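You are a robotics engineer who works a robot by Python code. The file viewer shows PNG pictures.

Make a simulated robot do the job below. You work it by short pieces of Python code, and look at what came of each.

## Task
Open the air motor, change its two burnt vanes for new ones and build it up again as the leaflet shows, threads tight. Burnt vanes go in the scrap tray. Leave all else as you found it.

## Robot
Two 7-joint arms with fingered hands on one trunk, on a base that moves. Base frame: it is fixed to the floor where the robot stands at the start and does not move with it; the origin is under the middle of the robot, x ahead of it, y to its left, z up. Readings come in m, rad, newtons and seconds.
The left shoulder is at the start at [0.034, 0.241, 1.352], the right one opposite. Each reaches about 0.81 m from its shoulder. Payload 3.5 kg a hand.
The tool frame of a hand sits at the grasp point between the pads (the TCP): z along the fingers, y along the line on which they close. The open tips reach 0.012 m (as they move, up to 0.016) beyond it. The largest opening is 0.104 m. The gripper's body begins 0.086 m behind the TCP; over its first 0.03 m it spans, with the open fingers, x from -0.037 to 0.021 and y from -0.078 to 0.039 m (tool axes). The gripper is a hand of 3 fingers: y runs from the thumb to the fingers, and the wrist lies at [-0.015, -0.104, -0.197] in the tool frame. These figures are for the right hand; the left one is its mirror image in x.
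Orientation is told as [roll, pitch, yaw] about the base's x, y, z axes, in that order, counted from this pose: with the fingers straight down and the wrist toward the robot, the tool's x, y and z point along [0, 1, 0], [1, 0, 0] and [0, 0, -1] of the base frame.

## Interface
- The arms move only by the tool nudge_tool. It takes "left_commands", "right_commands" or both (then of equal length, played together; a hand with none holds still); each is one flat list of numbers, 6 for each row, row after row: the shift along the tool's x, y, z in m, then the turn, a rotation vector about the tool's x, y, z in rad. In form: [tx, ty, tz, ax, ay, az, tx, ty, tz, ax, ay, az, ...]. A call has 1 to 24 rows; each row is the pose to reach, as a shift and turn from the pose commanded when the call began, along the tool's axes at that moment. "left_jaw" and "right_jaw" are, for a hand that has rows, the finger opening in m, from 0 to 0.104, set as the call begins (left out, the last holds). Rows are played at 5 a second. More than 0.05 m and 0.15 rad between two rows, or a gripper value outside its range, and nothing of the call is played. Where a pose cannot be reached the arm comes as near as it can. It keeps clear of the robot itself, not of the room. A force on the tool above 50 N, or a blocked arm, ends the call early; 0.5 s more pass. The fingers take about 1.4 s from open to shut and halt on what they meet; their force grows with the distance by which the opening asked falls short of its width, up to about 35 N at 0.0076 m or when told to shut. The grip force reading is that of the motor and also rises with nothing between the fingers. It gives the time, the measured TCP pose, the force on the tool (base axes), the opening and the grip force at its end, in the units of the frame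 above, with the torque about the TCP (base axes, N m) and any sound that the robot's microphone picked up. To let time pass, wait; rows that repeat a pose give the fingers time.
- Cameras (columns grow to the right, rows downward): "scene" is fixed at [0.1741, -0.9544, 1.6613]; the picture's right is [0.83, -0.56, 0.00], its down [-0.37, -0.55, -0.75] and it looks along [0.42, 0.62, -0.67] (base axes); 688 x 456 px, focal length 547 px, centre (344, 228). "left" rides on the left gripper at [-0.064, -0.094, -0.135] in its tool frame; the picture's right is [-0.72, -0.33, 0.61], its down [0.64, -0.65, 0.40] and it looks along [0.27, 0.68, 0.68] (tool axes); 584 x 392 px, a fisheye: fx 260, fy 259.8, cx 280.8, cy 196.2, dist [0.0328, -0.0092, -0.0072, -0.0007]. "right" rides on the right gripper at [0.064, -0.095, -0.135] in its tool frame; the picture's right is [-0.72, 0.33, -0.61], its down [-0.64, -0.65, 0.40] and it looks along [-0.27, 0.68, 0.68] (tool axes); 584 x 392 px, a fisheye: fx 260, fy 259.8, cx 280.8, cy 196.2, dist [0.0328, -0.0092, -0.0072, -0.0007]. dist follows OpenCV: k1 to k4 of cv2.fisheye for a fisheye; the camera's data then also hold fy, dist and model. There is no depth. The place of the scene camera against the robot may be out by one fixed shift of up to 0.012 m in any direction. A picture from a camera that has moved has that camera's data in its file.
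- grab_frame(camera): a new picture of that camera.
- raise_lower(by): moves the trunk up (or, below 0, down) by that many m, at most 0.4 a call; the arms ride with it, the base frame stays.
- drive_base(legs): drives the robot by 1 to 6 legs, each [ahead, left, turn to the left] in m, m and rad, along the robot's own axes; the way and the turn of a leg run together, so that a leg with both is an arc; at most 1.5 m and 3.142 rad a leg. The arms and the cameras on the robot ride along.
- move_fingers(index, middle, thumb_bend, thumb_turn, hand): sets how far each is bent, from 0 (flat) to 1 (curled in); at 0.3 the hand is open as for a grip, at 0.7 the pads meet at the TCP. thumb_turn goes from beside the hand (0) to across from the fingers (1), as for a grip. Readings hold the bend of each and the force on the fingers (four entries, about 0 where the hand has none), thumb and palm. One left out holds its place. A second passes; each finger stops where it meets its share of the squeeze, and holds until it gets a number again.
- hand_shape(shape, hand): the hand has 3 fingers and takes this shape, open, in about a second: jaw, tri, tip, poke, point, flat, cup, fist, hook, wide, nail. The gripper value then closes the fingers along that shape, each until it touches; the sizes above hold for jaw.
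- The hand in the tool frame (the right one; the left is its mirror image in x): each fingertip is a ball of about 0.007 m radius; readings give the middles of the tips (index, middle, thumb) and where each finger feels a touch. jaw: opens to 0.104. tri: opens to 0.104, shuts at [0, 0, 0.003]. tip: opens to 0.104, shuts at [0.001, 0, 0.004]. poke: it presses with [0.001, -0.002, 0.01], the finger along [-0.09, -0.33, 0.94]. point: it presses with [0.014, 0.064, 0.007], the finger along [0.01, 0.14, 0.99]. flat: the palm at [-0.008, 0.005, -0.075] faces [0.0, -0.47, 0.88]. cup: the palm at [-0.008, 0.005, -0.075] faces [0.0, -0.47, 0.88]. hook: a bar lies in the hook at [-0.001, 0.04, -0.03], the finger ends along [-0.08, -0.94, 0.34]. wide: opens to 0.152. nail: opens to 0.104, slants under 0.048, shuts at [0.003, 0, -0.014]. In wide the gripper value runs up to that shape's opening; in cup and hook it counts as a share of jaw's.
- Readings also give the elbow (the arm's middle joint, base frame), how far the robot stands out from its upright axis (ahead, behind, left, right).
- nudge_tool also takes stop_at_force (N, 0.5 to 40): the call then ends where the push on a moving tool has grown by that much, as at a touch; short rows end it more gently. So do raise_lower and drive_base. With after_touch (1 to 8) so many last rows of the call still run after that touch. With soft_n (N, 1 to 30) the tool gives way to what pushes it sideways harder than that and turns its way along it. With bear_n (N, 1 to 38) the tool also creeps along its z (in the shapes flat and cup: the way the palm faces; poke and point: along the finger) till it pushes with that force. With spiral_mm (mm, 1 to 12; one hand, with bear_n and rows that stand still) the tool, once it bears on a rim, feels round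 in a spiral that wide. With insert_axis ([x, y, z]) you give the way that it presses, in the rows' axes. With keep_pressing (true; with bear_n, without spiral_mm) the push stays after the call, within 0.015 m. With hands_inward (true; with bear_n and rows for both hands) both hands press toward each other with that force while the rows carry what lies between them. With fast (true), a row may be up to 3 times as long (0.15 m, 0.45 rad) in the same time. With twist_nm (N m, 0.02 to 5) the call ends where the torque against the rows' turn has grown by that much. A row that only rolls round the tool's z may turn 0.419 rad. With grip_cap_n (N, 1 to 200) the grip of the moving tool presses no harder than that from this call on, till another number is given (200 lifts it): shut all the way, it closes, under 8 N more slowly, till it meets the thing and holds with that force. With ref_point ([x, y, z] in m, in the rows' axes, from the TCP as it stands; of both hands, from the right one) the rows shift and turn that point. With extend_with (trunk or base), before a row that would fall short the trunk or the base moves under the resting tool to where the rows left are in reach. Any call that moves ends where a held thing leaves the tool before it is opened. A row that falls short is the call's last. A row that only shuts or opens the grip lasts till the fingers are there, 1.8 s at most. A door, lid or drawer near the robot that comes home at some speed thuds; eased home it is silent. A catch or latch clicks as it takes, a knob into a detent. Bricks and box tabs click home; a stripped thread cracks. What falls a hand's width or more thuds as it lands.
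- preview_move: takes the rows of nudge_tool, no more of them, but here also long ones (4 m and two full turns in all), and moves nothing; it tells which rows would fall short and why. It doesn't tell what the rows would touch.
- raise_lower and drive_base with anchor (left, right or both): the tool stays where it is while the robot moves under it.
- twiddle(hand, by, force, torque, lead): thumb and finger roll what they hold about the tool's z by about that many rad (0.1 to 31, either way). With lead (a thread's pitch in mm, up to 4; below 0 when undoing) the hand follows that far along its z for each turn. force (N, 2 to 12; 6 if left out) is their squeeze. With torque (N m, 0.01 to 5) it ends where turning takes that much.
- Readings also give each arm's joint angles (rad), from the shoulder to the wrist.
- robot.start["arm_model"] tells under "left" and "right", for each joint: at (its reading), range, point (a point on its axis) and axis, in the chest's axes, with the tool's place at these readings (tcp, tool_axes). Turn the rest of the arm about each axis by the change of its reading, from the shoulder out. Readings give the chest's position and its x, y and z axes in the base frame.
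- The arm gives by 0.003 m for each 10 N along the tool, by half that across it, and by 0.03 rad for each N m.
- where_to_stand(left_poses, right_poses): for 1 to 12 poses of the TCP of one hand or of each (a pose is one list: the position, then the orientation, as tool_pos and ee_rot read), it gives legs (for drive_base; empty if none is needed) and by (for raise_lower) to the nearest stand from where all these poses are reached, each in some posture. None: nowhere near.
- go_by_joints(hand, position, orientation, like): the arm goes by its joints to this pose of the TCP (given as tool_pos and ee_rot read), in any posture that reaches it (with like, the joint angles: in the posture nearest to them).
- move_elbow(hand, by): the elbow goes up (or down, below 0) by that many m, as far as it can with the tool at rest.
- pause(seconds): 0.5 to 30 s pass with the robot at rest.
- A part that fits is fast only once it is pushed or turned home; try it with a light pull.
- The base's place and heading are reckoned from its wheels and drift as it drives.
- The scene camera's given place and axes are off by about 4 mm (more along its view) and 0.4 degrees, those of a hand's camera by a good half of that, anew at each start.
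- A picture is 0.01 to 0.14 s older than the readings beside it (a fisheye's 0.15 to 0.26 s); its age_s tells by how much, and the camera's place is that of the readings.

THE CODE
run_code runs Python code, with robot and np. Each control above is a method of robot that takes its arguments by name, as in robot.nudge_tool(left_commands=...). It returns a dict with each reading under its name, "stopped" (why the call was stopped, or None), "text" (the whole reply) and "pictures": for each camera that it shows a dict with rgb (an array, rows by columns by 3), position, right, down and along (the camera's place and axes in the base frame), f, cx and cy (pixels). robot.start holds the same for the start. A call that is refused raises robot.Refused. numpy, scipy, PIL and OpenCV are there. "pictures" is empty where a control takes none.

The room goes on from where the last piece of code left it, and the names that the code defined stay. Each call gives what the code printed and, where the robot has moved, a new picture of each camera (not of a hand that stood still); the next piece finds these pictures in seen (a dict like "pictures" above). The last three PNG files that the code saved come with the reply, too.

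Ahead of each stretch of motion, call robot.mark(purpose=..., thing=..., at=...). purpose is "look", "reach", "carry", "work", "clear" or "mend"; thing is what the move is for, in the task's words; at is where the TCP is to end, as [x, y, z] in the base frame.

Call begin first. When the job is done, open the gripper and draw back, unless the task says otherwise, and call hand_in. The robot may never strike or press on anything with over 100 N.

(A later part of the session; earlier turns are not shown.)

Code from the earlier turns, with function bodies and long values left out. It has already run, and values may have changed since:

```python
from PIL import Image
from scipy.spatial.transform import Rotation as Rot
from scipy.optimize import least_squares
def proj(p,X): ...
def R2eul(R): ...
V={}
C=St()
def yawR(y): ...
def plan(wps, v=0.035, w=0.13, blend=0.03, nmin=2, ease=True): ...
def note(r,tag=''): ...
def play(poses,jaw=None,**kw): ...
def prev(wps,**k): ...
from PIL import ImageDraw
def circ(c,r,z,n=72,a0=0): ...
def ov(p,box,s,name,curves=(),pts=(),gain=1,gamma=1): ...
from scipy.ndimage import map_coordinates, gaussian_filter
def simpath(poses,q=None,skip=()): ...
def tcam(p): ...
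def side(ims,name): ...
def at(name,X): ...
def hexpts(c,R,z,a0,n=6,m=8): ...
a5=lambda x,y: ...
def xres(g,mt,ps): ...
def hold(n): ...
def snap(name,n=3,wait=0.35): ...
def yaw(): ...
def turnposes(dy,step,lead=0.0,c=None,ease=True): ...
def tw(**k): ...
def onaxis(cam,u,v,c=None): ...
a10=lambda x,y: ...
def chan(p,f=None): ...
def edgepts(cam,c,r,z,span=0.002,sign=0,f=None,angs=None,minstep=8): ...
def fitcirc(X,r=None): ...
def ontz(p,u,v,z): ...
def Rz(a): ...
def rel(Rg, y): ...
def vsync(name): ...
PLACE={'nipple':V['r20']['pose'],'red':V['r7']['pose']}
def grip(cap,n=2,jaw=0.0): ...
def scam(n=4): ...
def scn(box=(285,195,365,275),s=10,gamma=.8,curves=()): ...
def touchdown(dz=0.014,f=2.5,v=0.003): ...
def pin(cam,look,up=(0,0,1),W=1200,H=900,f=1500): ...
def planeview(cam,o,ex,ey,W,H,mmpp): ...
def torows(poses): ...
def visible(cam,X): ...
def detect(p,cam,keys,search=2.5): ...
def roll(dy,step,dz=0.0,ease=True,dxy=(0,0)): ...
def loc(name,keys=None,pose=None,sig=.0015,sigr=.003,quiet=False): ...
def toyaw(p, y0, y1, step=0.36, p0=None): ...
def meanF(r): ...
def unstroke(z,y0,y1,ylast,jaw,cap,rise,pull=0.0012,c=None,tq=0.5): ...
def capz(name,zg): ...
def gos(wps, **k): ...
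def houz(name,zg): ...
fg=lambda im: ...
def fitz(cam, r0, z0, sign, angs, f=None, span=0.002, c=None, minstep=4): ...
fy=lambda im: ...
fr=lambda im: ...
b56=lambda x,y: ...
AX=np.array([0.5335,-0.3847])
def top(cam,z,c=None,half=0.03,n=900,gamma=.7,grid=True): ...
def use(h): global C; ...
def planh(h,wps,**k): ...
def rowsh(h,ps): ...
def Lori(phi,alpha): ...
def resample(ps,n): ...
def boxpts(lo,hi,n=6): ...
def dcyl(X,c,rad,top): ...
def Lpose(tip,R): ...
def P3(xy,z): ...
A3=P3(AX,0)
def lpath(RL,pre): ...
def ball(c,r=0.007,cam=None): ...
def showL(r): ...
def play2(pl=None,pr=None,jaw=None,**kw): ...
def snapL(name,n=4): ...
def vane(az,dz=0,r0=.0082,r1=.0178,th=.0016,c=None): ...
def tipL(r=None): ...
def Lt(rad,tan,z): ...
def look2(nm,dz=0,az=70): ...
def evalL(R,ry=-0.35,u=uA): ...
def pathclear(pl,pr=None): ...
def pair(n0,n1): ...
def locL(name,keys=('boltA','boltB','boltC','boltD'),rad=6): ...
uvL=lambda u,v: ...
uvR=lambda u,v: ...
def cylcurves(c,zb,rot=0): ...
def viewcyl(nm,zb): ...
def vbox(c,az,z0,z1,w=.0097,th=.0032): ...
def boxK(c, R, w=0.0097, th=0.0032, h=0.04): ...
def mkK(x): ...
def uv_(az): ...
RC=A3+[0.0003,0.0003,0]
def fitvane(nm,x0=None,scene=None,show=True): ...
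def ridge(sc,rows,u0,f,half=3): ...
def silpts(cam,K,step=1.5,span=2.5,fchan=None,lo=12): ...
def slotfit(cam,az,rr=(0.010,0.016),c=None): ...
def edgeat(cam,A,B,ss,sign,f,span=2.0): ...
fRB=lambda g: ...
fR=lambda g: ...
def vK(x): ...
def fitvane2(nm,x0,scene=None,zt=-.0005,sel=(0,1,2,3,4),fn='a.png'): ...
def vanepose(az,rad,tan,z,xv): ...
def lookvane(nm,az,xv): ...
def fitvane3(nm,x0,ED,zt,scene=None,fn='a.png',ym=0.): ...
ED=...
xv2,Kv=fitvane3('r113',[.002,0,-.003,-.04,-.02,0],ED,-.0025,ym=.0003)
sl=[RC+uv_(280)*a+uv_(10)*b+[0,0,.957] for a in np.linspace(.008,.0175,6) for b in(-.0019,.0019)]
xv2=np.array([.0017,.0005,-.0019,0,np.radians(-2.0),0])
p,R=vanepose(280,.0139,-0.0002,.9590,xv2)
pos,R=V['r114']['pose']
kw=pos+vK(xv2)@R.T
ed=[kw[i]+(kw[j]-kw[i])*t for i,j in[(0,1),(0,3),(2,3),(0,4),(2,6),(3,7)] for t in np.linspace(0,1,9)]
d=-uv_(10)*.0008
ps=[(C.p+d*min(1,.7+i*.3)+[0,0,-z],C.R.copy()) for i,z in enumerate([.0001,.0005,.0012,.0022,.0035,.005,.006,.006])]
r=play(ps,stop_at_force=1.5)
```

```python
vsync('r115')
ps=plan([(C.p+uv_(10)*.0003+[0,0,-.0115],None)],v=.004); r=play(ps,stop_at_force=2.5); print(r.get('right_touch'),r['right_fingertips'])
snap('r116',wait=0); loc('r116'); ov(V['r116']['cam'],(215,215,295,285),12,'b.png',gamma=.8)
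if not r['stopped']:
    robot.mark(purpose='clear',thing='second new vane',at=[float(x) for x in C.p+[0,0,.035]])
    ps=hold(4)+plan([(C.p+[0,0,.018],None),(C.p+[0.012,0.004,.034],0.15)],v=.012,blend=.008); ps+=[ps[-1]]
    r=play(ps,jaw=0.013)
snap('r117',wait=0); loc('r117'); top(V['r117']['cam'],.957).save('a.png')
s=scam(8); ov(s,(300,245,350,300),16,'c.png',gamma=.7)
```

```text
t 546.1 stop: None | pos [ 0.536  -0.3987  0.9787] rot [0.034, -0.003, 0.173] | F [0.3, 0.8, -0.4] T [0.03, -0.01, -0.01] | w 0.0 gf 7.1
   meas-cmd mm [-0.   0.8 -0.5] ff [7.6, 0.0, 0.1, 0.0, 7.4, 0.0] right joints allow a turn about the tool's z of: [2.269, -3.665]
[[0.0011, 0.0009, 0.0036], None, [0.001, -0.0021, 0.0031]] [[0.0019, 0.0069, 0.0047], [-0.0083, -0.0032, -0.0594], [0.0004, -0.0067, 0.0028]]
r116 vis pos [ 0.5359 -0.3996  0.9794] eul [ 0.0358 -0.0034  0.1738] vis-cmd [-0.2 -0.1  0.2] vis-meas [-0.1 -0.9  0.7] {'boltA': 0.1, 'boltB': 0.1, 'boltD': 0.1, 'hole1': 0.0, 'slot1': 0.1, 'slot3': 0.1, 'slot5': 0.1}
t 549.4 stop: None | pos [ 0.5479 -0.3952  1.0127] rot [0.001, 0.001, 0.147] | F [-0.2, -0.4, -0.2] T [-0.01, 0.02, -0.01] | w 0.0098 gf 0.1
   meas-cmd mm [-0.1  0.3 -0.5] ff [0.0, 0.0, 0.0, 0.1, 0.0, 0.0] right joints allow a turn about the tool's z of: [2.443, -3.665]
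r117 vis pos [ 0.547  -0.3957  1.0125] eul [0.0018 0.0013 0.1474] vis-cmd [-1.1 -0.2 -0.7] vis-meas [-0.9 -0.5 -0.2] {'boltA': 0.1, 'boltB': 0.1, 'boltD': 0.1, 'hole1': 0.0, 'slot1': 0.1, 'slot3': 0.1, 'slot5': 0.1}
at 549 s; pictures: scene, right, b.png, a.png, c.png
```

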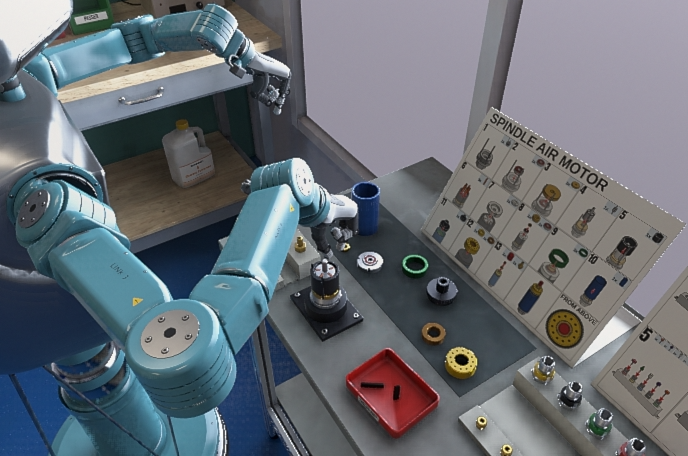

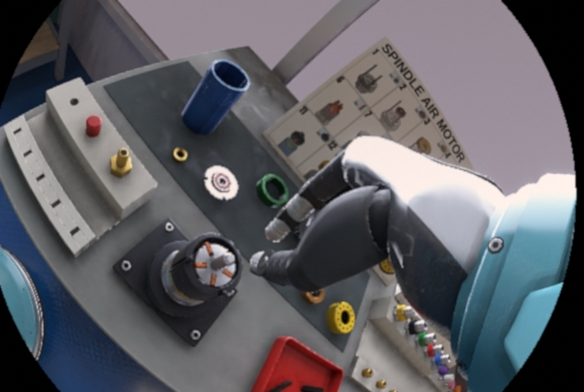

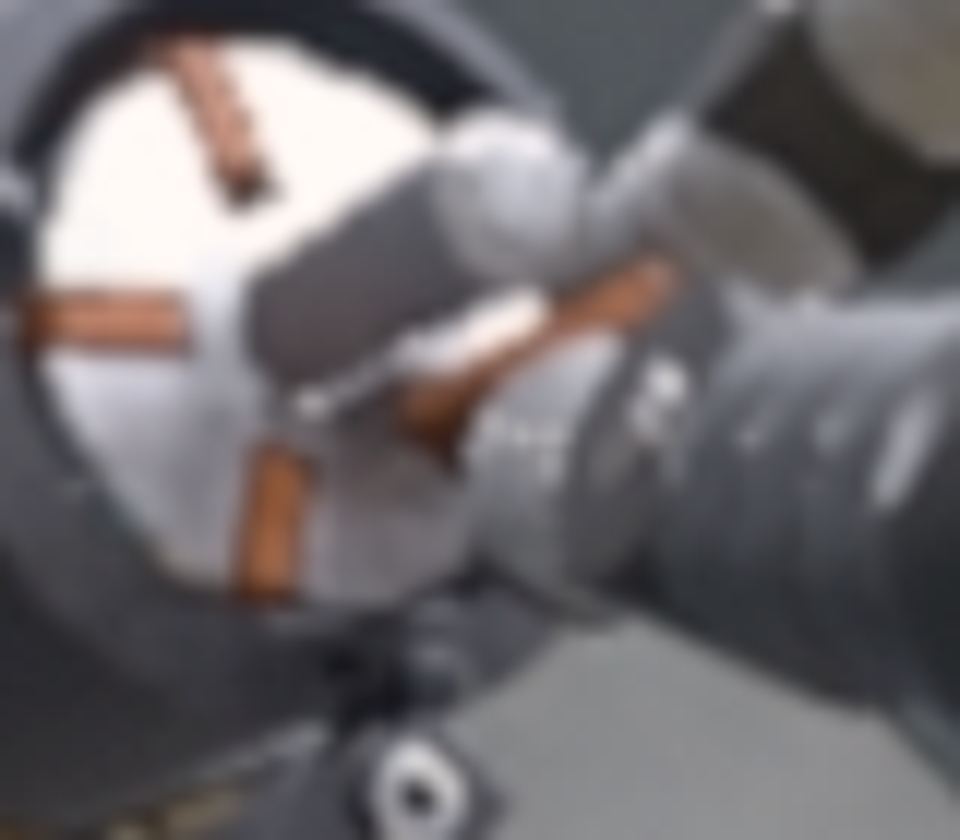

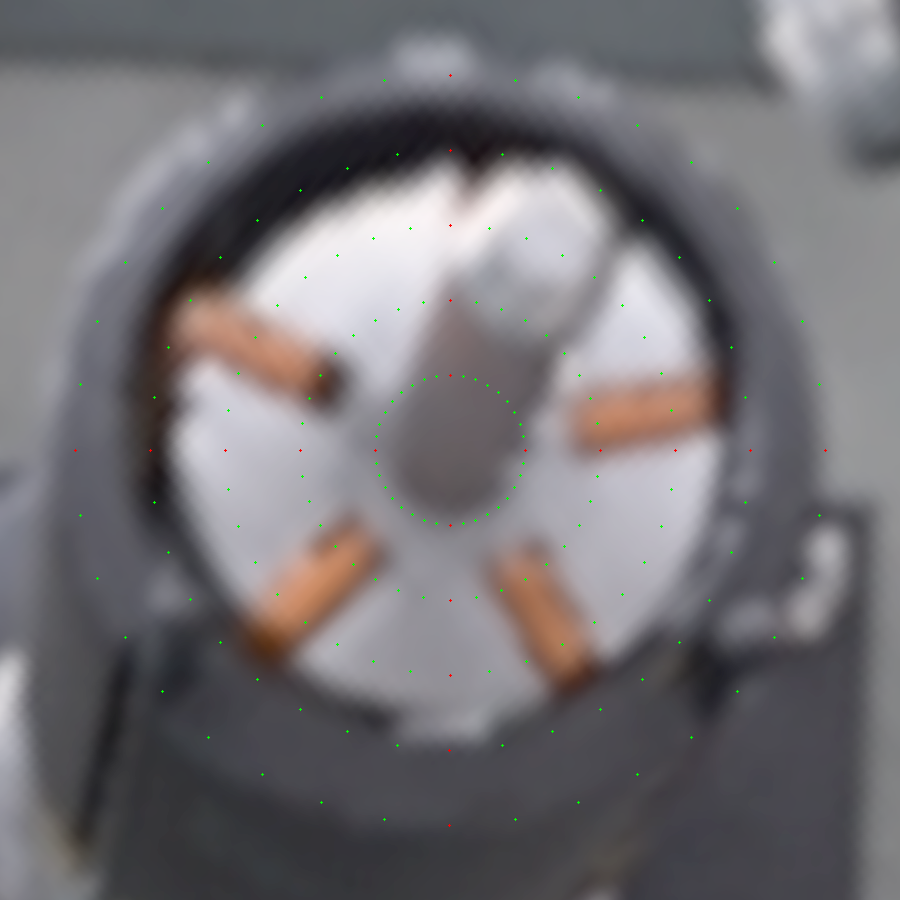

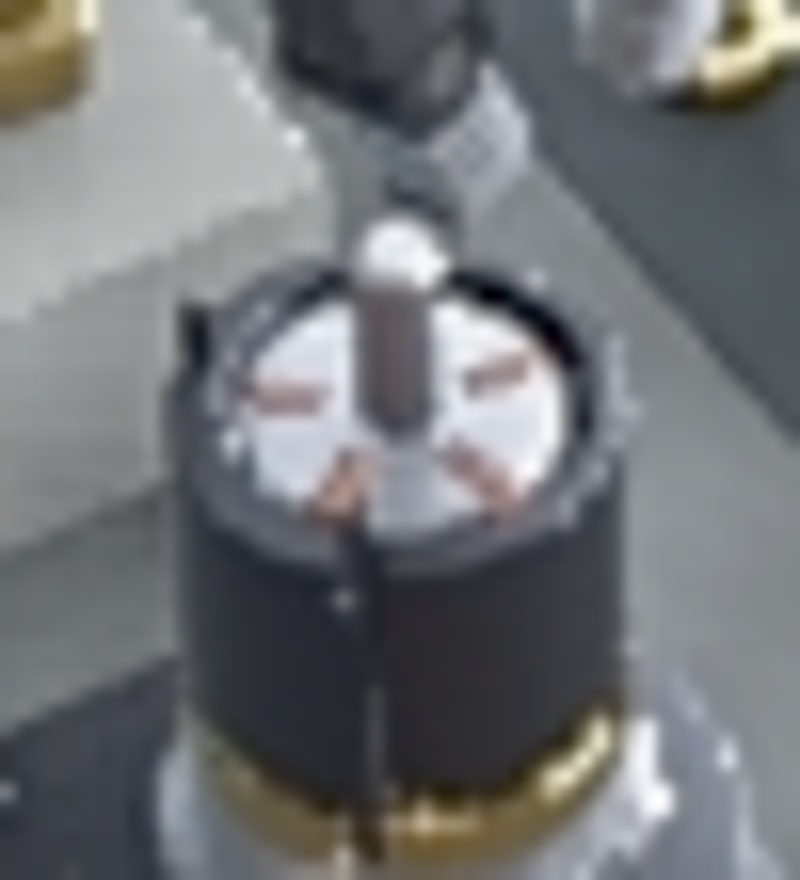

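```python
print({k:(np.round(v[0],4).tolist(),np.round(R2eul(v[1]),3).tolist()) for k,v in PLACE.items()})
PP=P3(PLACE['plate'][0],0)
robot.mark(purpose='reach',thing='rear plate',at=[float(x) for x in PLACE['plate'][0]])
wp=[((0.62,-0.36,1.0),0.05),(PP+[0,0,.94],0),(PP+[0,0,.892],0)]
print(simpath(plan(wp+[(PP+[0,0,.8635],0)]))[1:]); q=prev(wp+[(PP+[0,0,.8635],0)])
if q['text'].startswith('every row'):
    r=robot.hand_shape(shape='tri',hand='right'); note(r)
    ps=plan(wp,v=.03); r=play(ps+[ps[-1]]*2,jaw=0.066)
    snap('r118',wait=0); loc('r118'); cam=V['r118']['cam']
    top(cam,.866,c=PP,half=.035).save('a.png')
    for nm in('r64','r65'): print(nm,V[nm]['pose'][0],R2eul(V[nm]['pose'][1]))
    top(V['r64']['cam'],.9702,half=.035).save('b.png')
```

```text
{'nipple': ([0.5594, -0.2508, 0.904], [-0.021, -0.001, 0.506]), 'red': ([0.5609, -0.1908, 0.904], [-0.003, -0.0, 0.298]), 'yellow': ([0.6556, -0.6256, 0.866], [-0.001, 0.004, -0.0]), 'muffler': ([0.6579, -0.5499, 0.8643], [0.0, 0.0, 0.152]), 'cap': ([0.735, -0.4847, 0.875], [0.006, -0.003, -0.097]), 'housing': ([0.736, -0.2387, 0.9472], [-0.009, -0.002, 0.298]), 'green': ([0.7417, -0.3998, 0.8649], [0.003, -0.005, 0.004]), 'collar': ([0.6558, -0.2701, 0.8651], [-0.004, 0.002, 0.295]), 'plate': ([0.6738, -0.3357, 0.8635], [-0.005, -0.003, -0.003]), 'cyl': ([0.661, -0.4653, 0.8796], [0.002, 0.0, 0.598])}
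(np.float64(1.4375872497229688e-05), (np.float64(0.02), 'motor', 8))
9 rows: every row is in reach
right fingertips at the last pose, as now bent (base frame): [[0.687, -0.335, 0.858], [0.669, -0.345, 0.91], [0.659, -0.336, 0.86]]
t 552.7 stop: None | pos [ 0.6734 -0.3368  0.8927] rot [-0.002, -0.003, -0.001] | F [0.5, 0.8, 0.0] T [-0.02, 0.02, 0.04] | w 0.0668 gf 0.0
   meas-cmd mm [-0.4 -1.1  0.7] ff [0.0, 0.1, 0.0, 0.1, 0.0, 0.0] right joints allow a turn about the tool's z of: [2.618, -0.349]
r118 vis pos [ 0.6746 -0.3366  0.8926] eul [-0.002  -0.0032 -0.0011] vis-cmd [ 0.8 -0.9  0.6] vis-meas [ 1.2  0.2 -0.1] {'boltD': 0.0}
r64 [ 0.5342 -0.3848  0.9661] [ 0.0021  0.0032 -0.0007]
r65 [ 0.5346 -0.3837  0.9989] [ 0.002   0.0053 -0.0003]
at 553 s; pictures: scene, right, a.png, b.png
```

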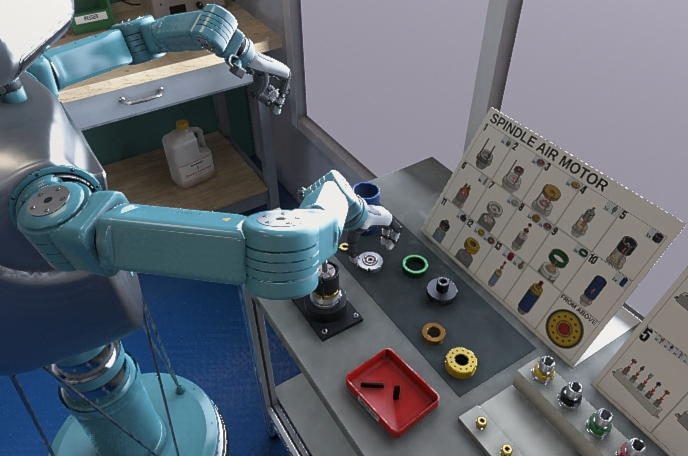

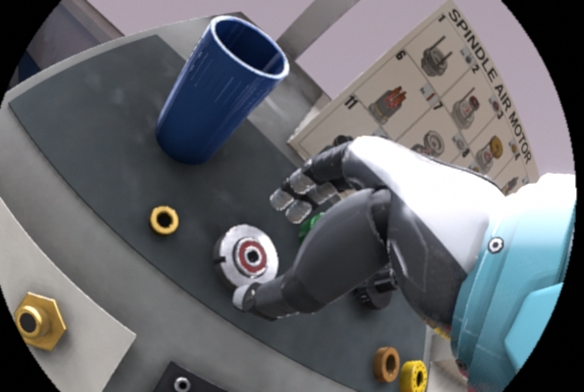

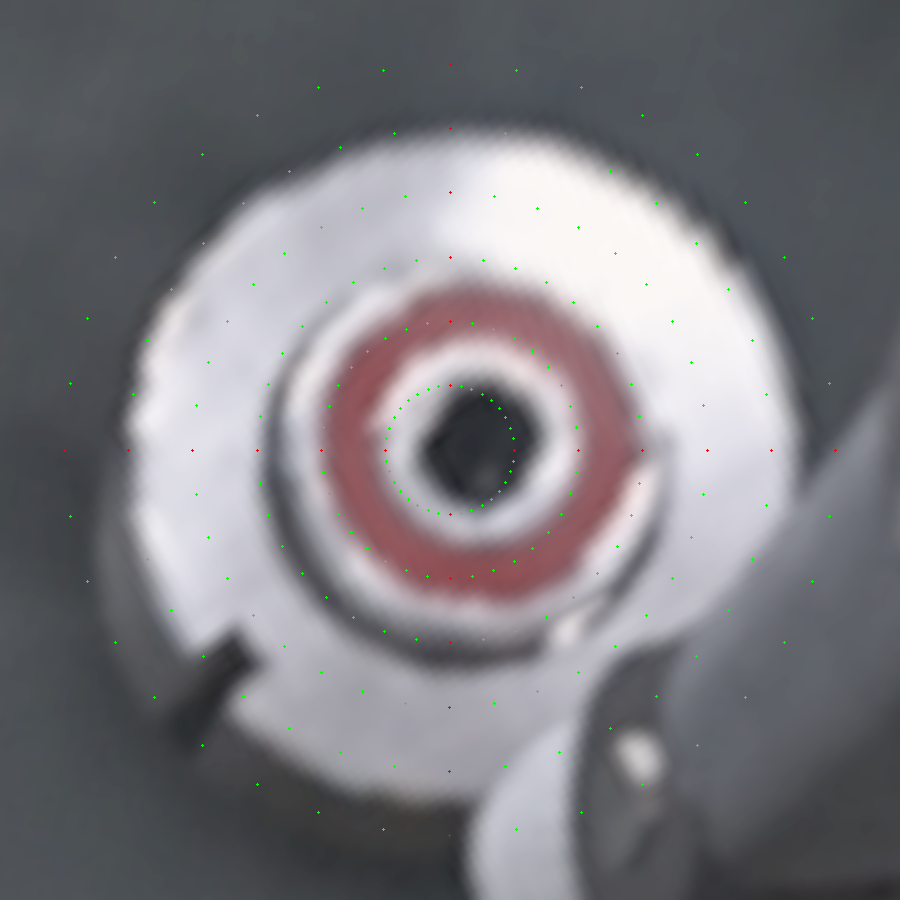

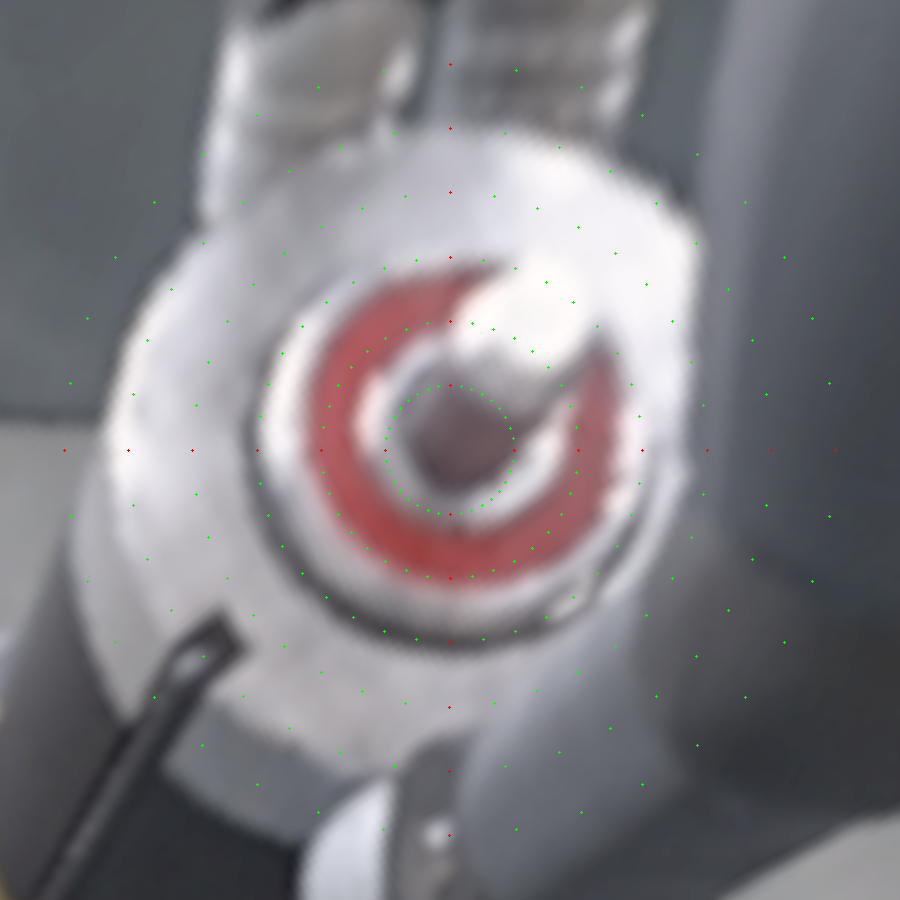

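```python
vsync('r118'); PC=PP+[-0.0013,-0.0012,0]
r=gos([(PC+[0.0005,0.0003,.8645],0)],v=.009,stop_at_force=3)
print(r['text'][-300:])
if not r['stopped'] or r['right_tool_pos'][2]<0.867:
    r=grip(13,n=3); snap('r119',wait=0); loc('r119')
    robot.mark(purpose='carry',thing='rear plate',at=[float(x) for x in A3+[0,0,.968]])
    wp=[(C.p+[0,0,.04],0),((0.64,-0.348,0.985),0),((0.57,-0.372,1.015),0),(A3+[0,0,1.008],0),(A3+[0,0,.9965],0)]
    print(simpath(plan(wp))[1:]); q=prev(wp)
    if q['text'].startswith('every row'):
        ps=plan(wp,v=.028); r=play(ps+[ps[-1]]*2); print(r.get('right_touch'),meanF(r))
        snap('r120',wait=0); loc('r120'); cam=V['r120']['cam']
        ims=[ov(tcam(V[n]),(215,180,335,300),7.5,None,gamma=.8) for n in('r65','r120')]
        ims[0].save('b.png'); ims[1].save('a.png')
        s=scam(8); ov(s,(300,235,350,290),16,'c.png',gamma=.7)
```

```text
t 554.3 stop: None | pos [ 0.6714 -0.3353  0.8649] rot [0.001, 0.007, 0.0] | F [0.3, -0.1, 0.0] T [0.02, 0.01, 0.0] | w 0.0668 gf 0.0
   meas-cmd mm [-1.6  1.3  0.4] ff [0.0, 0.2, 0.1, 0.0, 0.0, 0.0] right joints allow a turn about the tool's z of: [2.618, -0.349]
urn about the tool's z of: [2.618, -0.349]
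trunk travel left (down, up): [-0.28, 0.474]
robot x, y, heading: [0.1145, -0.0638, -0.001]
stands out: [0.629, 0.24, 0.393, 0.54]
chest position: [0.1656, -0.0614, 1.1828]
chest axes: [[0.9892, 0.001, -0.1467], [-0.001, 1.0, 0.0], [0.1467, 0.0002, 0.9892]]
t 556.1 stop: None | pos [ 0.6714 -0.3353  0.8646] rot [0.001, 0.007, 0.0] | F [0.5, 0.0, 0.9] T [-0.01, 0.0, 0.01] | w 0.0429 gf 13.1
   meas-cmd mm [-1.6  1.3  0.1] ff [5.5, 6.7, 0.0, 0.0, 11.9, 0.0] right joints allow a turn about the tool's z of: [2.618, -0.349]
   tips [[0.009, 0.0284, 0.0043], [-0.0097, 0.0294, 0.0042], [-0.0001, -0.0306, 0.0028]] touch [[0.0068, 0.0237, 0.0033], [-0.0083, 0.0248, 0.0042], [0.0003, -0.0264, 0.0032]]
no landmarks
(np.float64(4.7862733230275185e-05), (np.float64(0.03), 'motor', 8))
9 rows: every row is in reach
right fingertips at the last pose, as now bent (base frame): [[0.561, -0.375, 0.992], [0.562, -0.393, 0.992], [0.502, -0.384, 0.993]]
t 558.8 stop: None | pos [ 0.5318 -0.3852  0.9965] rot [0.001, 0.007, 0.0] | F [0.8, 0.1, -1.9] T [0.02, -0.02, 0.01] | w 0.0423 gf 12.9
   meas-cmd mm [-1.7 -0.5  0. ] ff [5.3, 6.6, 0.0, 0.0, 12.0, 0.0] right joints allow a turn about the tool's z of: [1.92, -3.84]
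[[0.0067, 0.0225, 0.0037], [-0.0089, 0.0246, 0.0034], [0.0001, -0.0251, 0.0029]] [ 0.08 -0.19 -1.26]
r120 vis pos [ 0.5326 -0.384   0.9959] eul [0.0015 0.0069 0.0017] vis-cmd [-0.9  0.7 -0.6] vis-meas [ 0.8  1.2 -0.6] {'boltA': 0.1, 'boltB': 0.1, 'boltD': 0.2, 'hole1': 0.1, 'slot3': 0.1, 'slot5': 0.2}
at 559 s; pictures: scene, right, b.png, a.png, c.png
```

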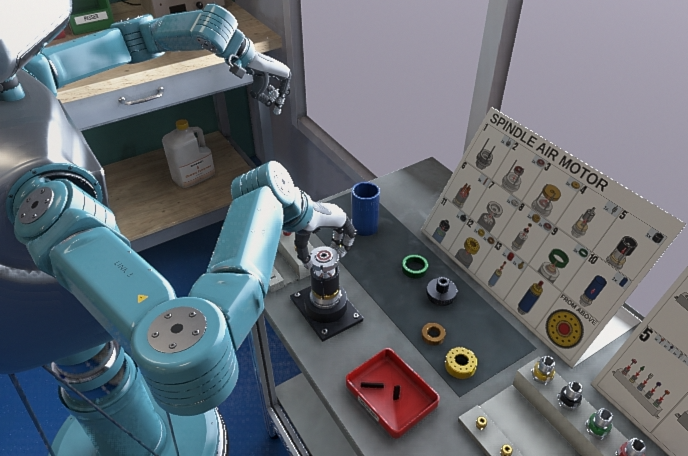

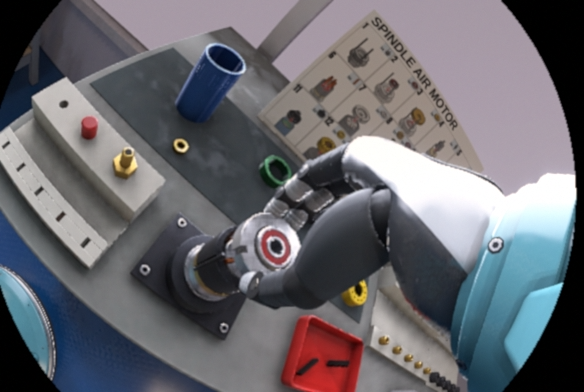

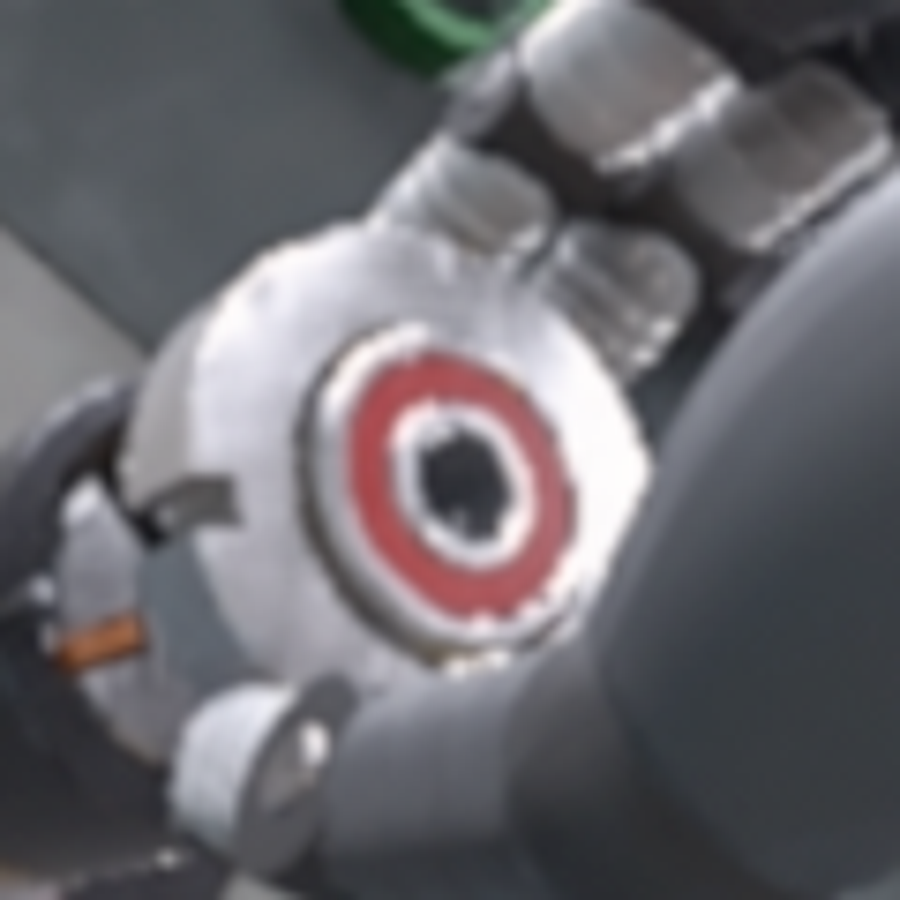

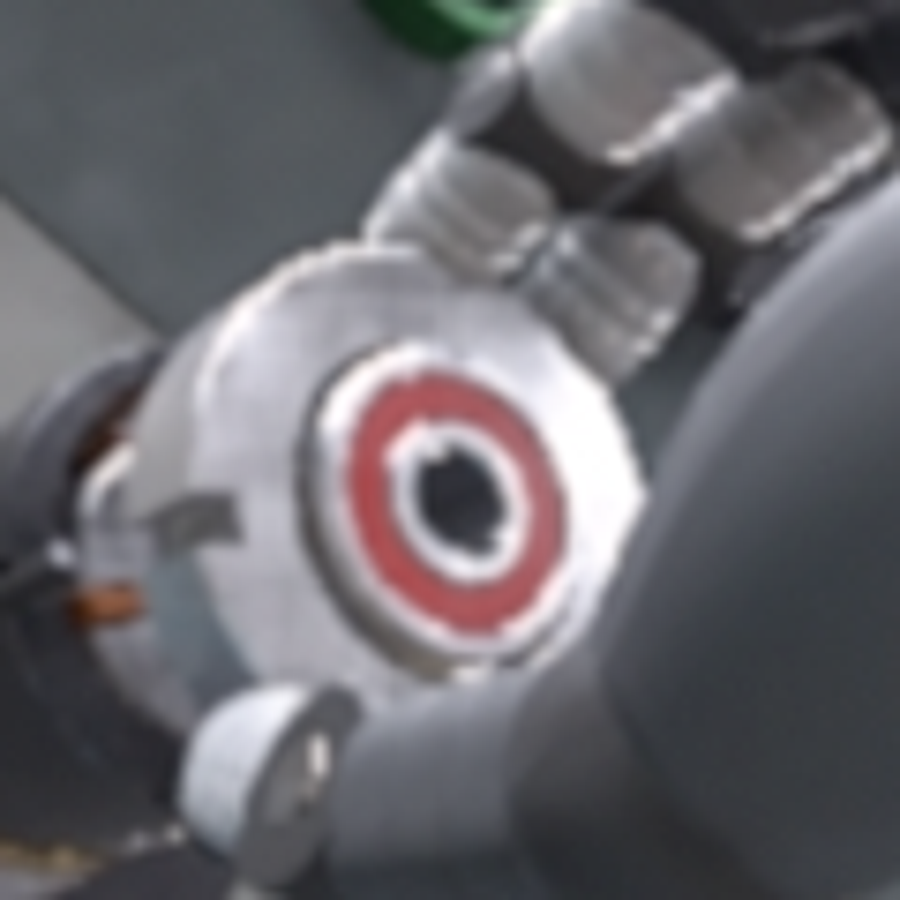

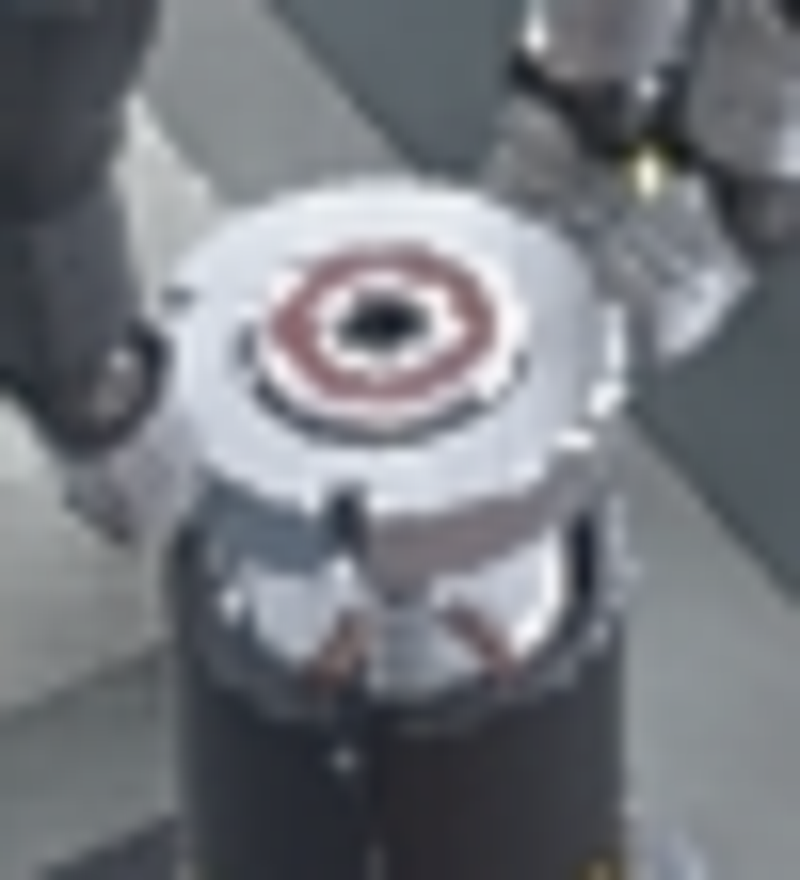

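```python
def ringfit(cam,c0,rs,f,angs=None,fixr=True,span=.0016,tiltsig=.05,up=-1,minstep=3):
    # circles in one plane (list of (radius, sign)); centre, tilt
    angs=np.arange(0,360,10) if angs is None else np.array(angs); g=f(cam['rgb'].astype(float)); x=np.r_[c0,0,0,[r for r,s in rs]]
    def pt(x,k,a,dr=0): return x[:3]+Rot.from_rotvec([x[3],x[4],0]).apply(np.c_[(x[5+k]+dr)*np.cos(a),(x[5+k]+dr)*np.sin(a),0*(a+dr)])
    for it in range(3):
        E=[]
        for k,(r,sg) in enumerate(rs):
            for a in np.radians(angs):
                t=np.linspace(-span,span,41); uv=proj(cam,pt(x,k,a+0*t,t)); pr=map_coordinates(g,[uv[:,1],uv[:,0]],order=3,mode='nearest'); gr=np.gradient(pr)*sg/(np.linalg.norm(uv[-1]-uv[0])/40); i=gr.argmax()
                if 2<i<38 and gr[i]>minstep:
                    w=np.clip(gr-.5*gr[i],0,None); w[np.abs(np.arange(41)-i)>12]=0; q=(w@uv)/w.sum(); tg=proj(cam,pt(x,k,np.array([a+.01,a-.01]))); d=tg[0]-tg[1]; E.append((k,a,q,np.array([d[1],-d[0]])/np.linalg.norm(d)))
        def res(x): return np.r_[[(proj(cam,pt(x,k,np.array([a])))[0]-q)@n/.25 for k,a,q,n in E],x[3:5]/tiltsig,(np.mean(x[5:])-np.mean([r for r,s in rs]))/(1e-6 if fixr else 1),0 if fixr else (x[2]-c0[2])/1e-6]
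        s=least_squares(res,x,x_scale=[.001]*3+[.02]*2+[.001]*len(rs),loss='soft_l1'); x=s.x
    return x,len(E),round(float(np.abs(s.fun).mean()*.25),2)
fRG=lambda g:g[...,0]-g[...,1]
x,n,e=ringfit(V['r64']['cam'],[AX[0],AX[1],.972],[(.0078,1),(.0122,-1)],fRG,angs=list(range(10,270,8)),fixr=False); print('on motor',x[:2]-AX,np.degrees(x[3:5]),x[5:],n,e); RS=[(x[5],1),(x[6],-1)]
for nm in('r64','r65','r119','r120'):
    x,n,e=ringfit(tcam(V[nm]),[0,0,-.005],RS,fRG,angs=None if nm!='r64' else list(range(180,440,8))); print(nm,(x[:3]*1000).round(2),np.degrees(x[3:5]).round(1),x[5:],n,e)
    V[nm]['ring']=x
ims=[]
for nm in('r65','r120'):
    x=V[nm]['ring']; im=planeview(tcam(V[nm]),x[:3]+[0,0,.0018],[-1,0,0],[0,-1,0],700,700,.06/700); im=Image.fromarray(im); d=ImageDraw.Draw(im)
    for az in range(125,137,2): a=np.radians(az); [d.ellipse([350-r*np.sin(a)/.06*700-1,350-r*np.cos(a)/.06*700-1,350-r*np.sin(a)/.06*700+1,350-r*np.cos(a)/.06*700+1],fill='lime' if az!=129 else 'red') for r in(.021,.023,.025)]
    ims.append(im)
W=Image.new('RGB',(1400,700)); W.paste(ims[0],(0,0)); W.paste(ims[1],(700,0)); W.save('a.png')
```

```text
on motor [ 0.0002 -0.0002] [0.2229 0.3692] [0.0079 0.012 ] 66 0.11
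r64 [-0.06 -0.53 -5.94] [0.2 0.1] [0.0079 0.0121] 66 0.1
r65 [-0.   -0.48 -4.61] [ 0.4 -1.6] [0.0079 0.012 ] 72 0.12
r119 [-1.58  0.22 -1.89] [ 0.4 -0.1] [0.0081 0.0119] 72 0.15
r120 [-2.15  0.48 -0.83] [-0.2 -0.3] [0.008 0.012] 72 0.1
at 559 s; pictures: a.png
```

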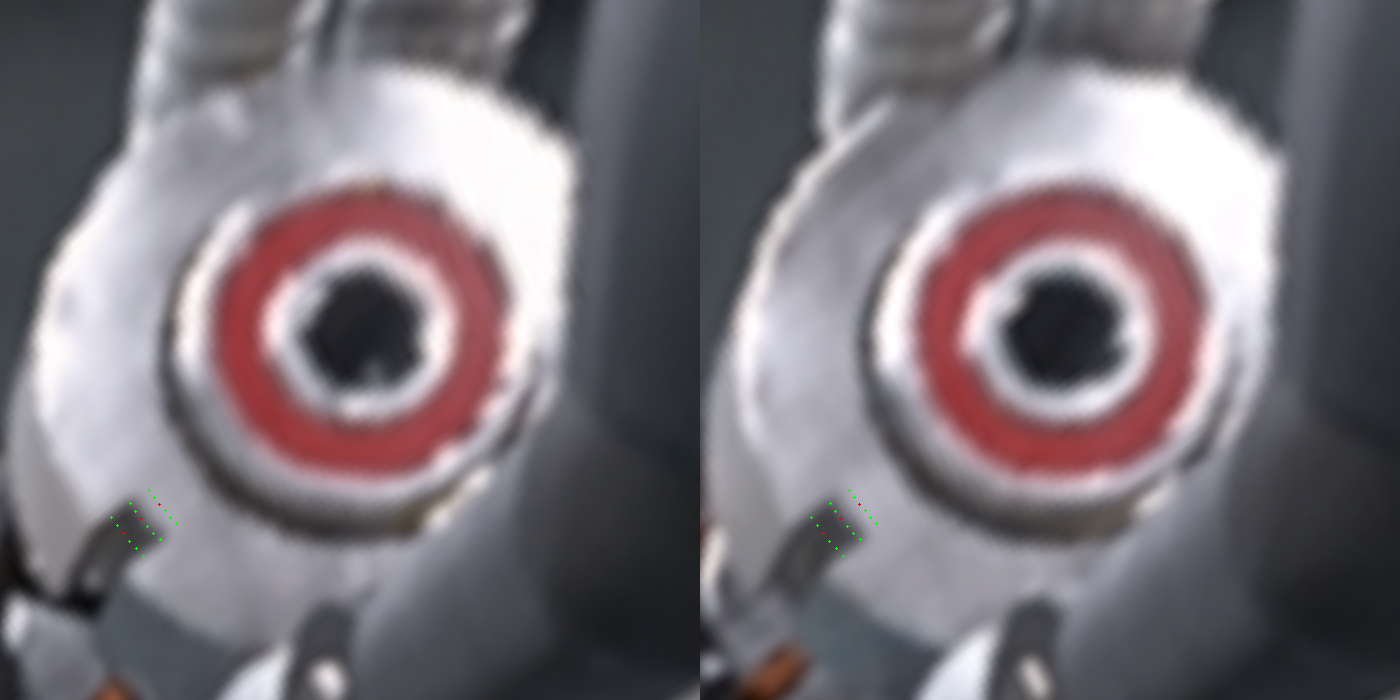

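```python
vsync('r120'); ring=np.array([-.00195,.0003,-.0013]); Rp=yawR(-0.004)
tg=A3+[0.0004,0.0001,0]-Rp@ring; z0=C.p[2]; print(tg[:2]-C.p[:2])
ps=[(P3(C.p[:2]+(tg[:2]-C.p[:2])*.6,z0+.0002),Rp),(P3(tg[:2],z0),Rp),(P3(tg[:2],z0-.0003),Rp)]+[(P3(tg[:2],z),Rp) for z in np.arange(z0-.0015,.9685,-.0018)]
r=play(ps,stop_at_force=3); print(r.get('right_touch'))
def lookplate(nm):
    snap(nm,wait=0); loc(nm); cam=V[nm]['cam']; pos,R=V[nm]['pose']
    x,n,e=ringfit(cam,pos+R@ring,RS,fRG,angs=list(range(10,270,8))); print('ring',((x[:2]-AX)*1000).round(2),x[2].round(4),np.degrees(x[3:5]).round(1),n,e)
    Image.fromarray(np.clip(255*(pin(cam,A3+[0,0,.96],W=900,H=900,f=1700)/255.)**.7,0,255).astype(np.uint8)).save('a.png')
    s=scam(8); ov(s,(300,240,350,295),16,'c.png',gamma=.7)
lookplate('r121')
```

```text
[0.001  0.0014]
t 562.8 stop: None | pos [ 0.5331 -0.3835  0.9705] rot [-0.003, 0.0, -0.008] | F [0.1, 0.3, 0.8] T [0.01, 0.03, 0.01] | w 0.0423 gf 12.9
   meas-cmd mm [-0.5 -0.9  1.3] ff [5.2, 6.7, 0.0, 0.1, 12.0, 0.0] right joints allow a turn about the tool's z of: [1.92, -3.84]
[[0.0073, 0.0232, 0.004], [-0.0084, 0.0241, 0.0039], [0.0004, -0.0262, 0.0027]]
r121 vis pos [ 0.5334 -0.3828  0.9705] eul [-0.0031 -0.     -0.0072] vis-cmd [-0.2 -0.1  1.3] vis-meas [0.3 0.7 0. ] {'boltA': 0.1, 'boltB': 0.0, 'boltD': 0.2, 'hole1': 0.0, 'slot3': 0.1, 'slot5': 0.1}
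ring [ 0.12 -0.15] 0.9716 [0.3 0.3] 66 0.11
at 563 s; pictures: scene, right, a.png, c.png
```

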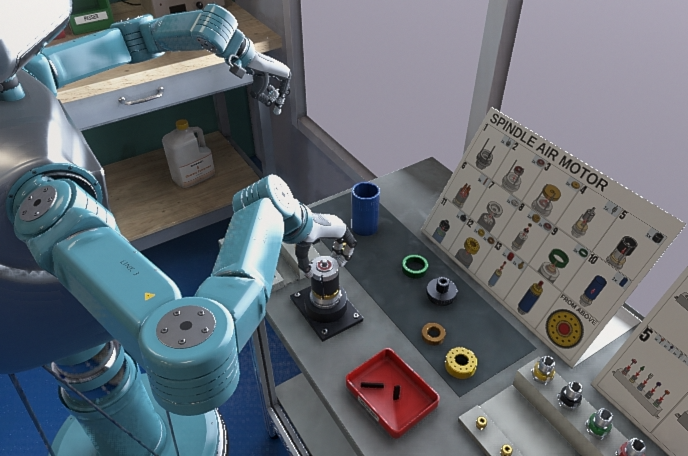

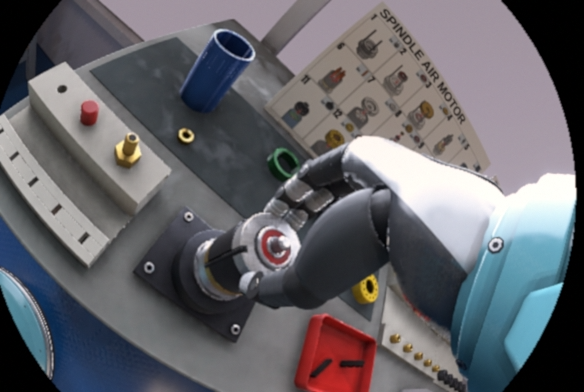

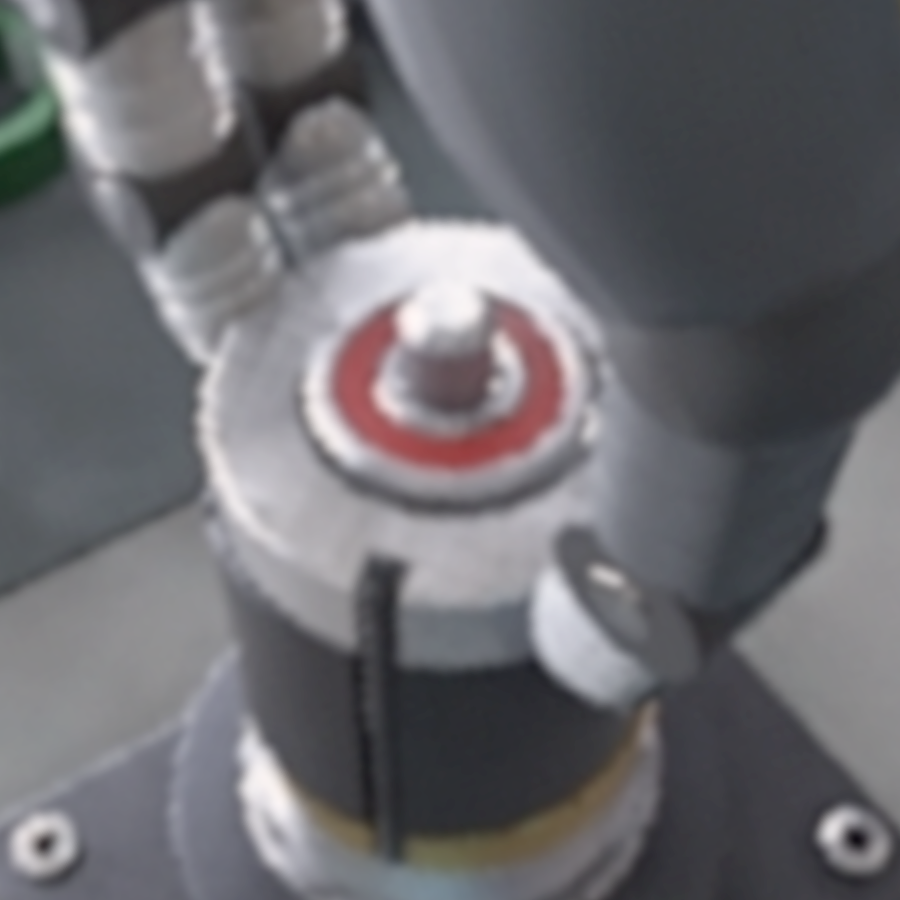

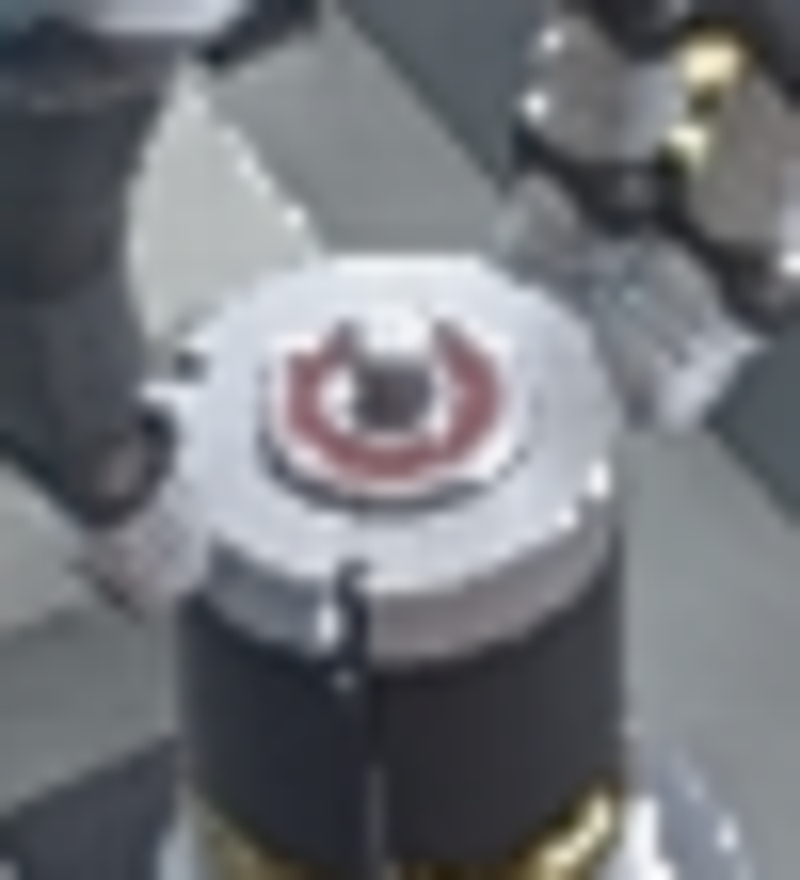

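```python
robot.mark(purpose='clear',thing='rear plate',at=[float(x) for x in C.p+[0,0,.035]])
r=play(hold(3)+plan([(C.p+[0,0,.03],None),(C.p+[0.015,0.012,.04],0.05)],v=.016,blend=.01),jaw=0.066)
CO=P3(PLACE['collar'][0],0); yc=0.45
robot.mark(purpose='reach',thing='brass collar',at=[float(x) for x in PLACE['collar'][0]])
r=robot.hand_shape(shape='tip',hand='right'); note(r)
snap('r122',wait=0); loc('r122'); cam=V['r122']['cam']
X=edgepts(cam,CO,.010,.8615,span=.003,sign=-1,f=fRB,angs=list(range(-110,60,10))); 
top(cam,.8615,c=CO,half=.02).save('b.png')
wp=[((0.61,-0.30,0.99),0.3),(CO+[0,0,.945],yc),(CO+[0,0,.89],yc)]
print(simpath(plan(wp+[(CO+[0,0,.865],yc)]))[1:]); q=prev(wp+[(CO+[0,0,.865],yc)])
if q['text'].startswith('every row'):
    ps=plan(wp,v=.03); r=play(ps+[ps[-1]]*2,jaw=0.033)
    snap('r123',wait=0); loc('r123'); cam=V['r123']['cam']
    top(cam,.8615,c=CO,half=.02).save('a.png')
```

```text
t 565.6 stop: None | pos [ 0.5479 -0.3723  1.0106] rot [-0.004, -0.002, 0.043] | F [0.5, -0.2, -0.1] T [-0.01, 0.0, 0.04] | w 0.0674 gf 0.1
   meas-cmd mm [-0.7 -1.7  1.4] ff [0.0, 0.1, 0.0, 0.1, 0.1, 0.1] right joints allow a turn about the tool's z of: [2.269, -3.84]
r122 vis pos [ 0.5482 -0.3713  1.01  ] eul [-0.0039 -0.0035  0.0443] vis-cmd [-0.4 -0.7  0.8] vis-meas [ 0.3  0.9 -0.5] {'boltA': 0.1, 'boltB': 0.1, 'boltD': 0.0, 'hole1': 0.1, 'slot3': 0.1, 'slot5': 0.1}
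(np.float64(1.2143029576407921e-05), (np.float64(0.002), 'housing', 14))
9 rows: every row is in reach
right fingertips at the last pose, as now bent (base frame): [[0.709, -0.246, 0.864], [0.657, -0.28, 0.913], [0.602, -0.297, 0.865]]
t 570.1 stop: None | pos [ 0.657  -0.27    0.8897] rot [0.002, 0.0, 0.444] | F [0.7, 0.8, -0.7] T [0.02, 0.0, 0.02] | w 0.0289 gf 0.0
   meas-cmd mm [ 1.2  0.1 -0.3] ff [0.0, 0.1, 0.0, 0.0, 0.0, 0.0] right joints allow a turn about the tool's z of: [2.793, -0.175]
r123 vis pos [ 0.6562 -0.27    0.8896] eul [ 0.0019 -0.      0.4444] vis-cmd [ 0.4  0.1 -0.4] vis-meas [-0.8  0.  -0.1] {'hole1': 0.0}
at 570 s; pictures: scene, right, b.png, a.png
```

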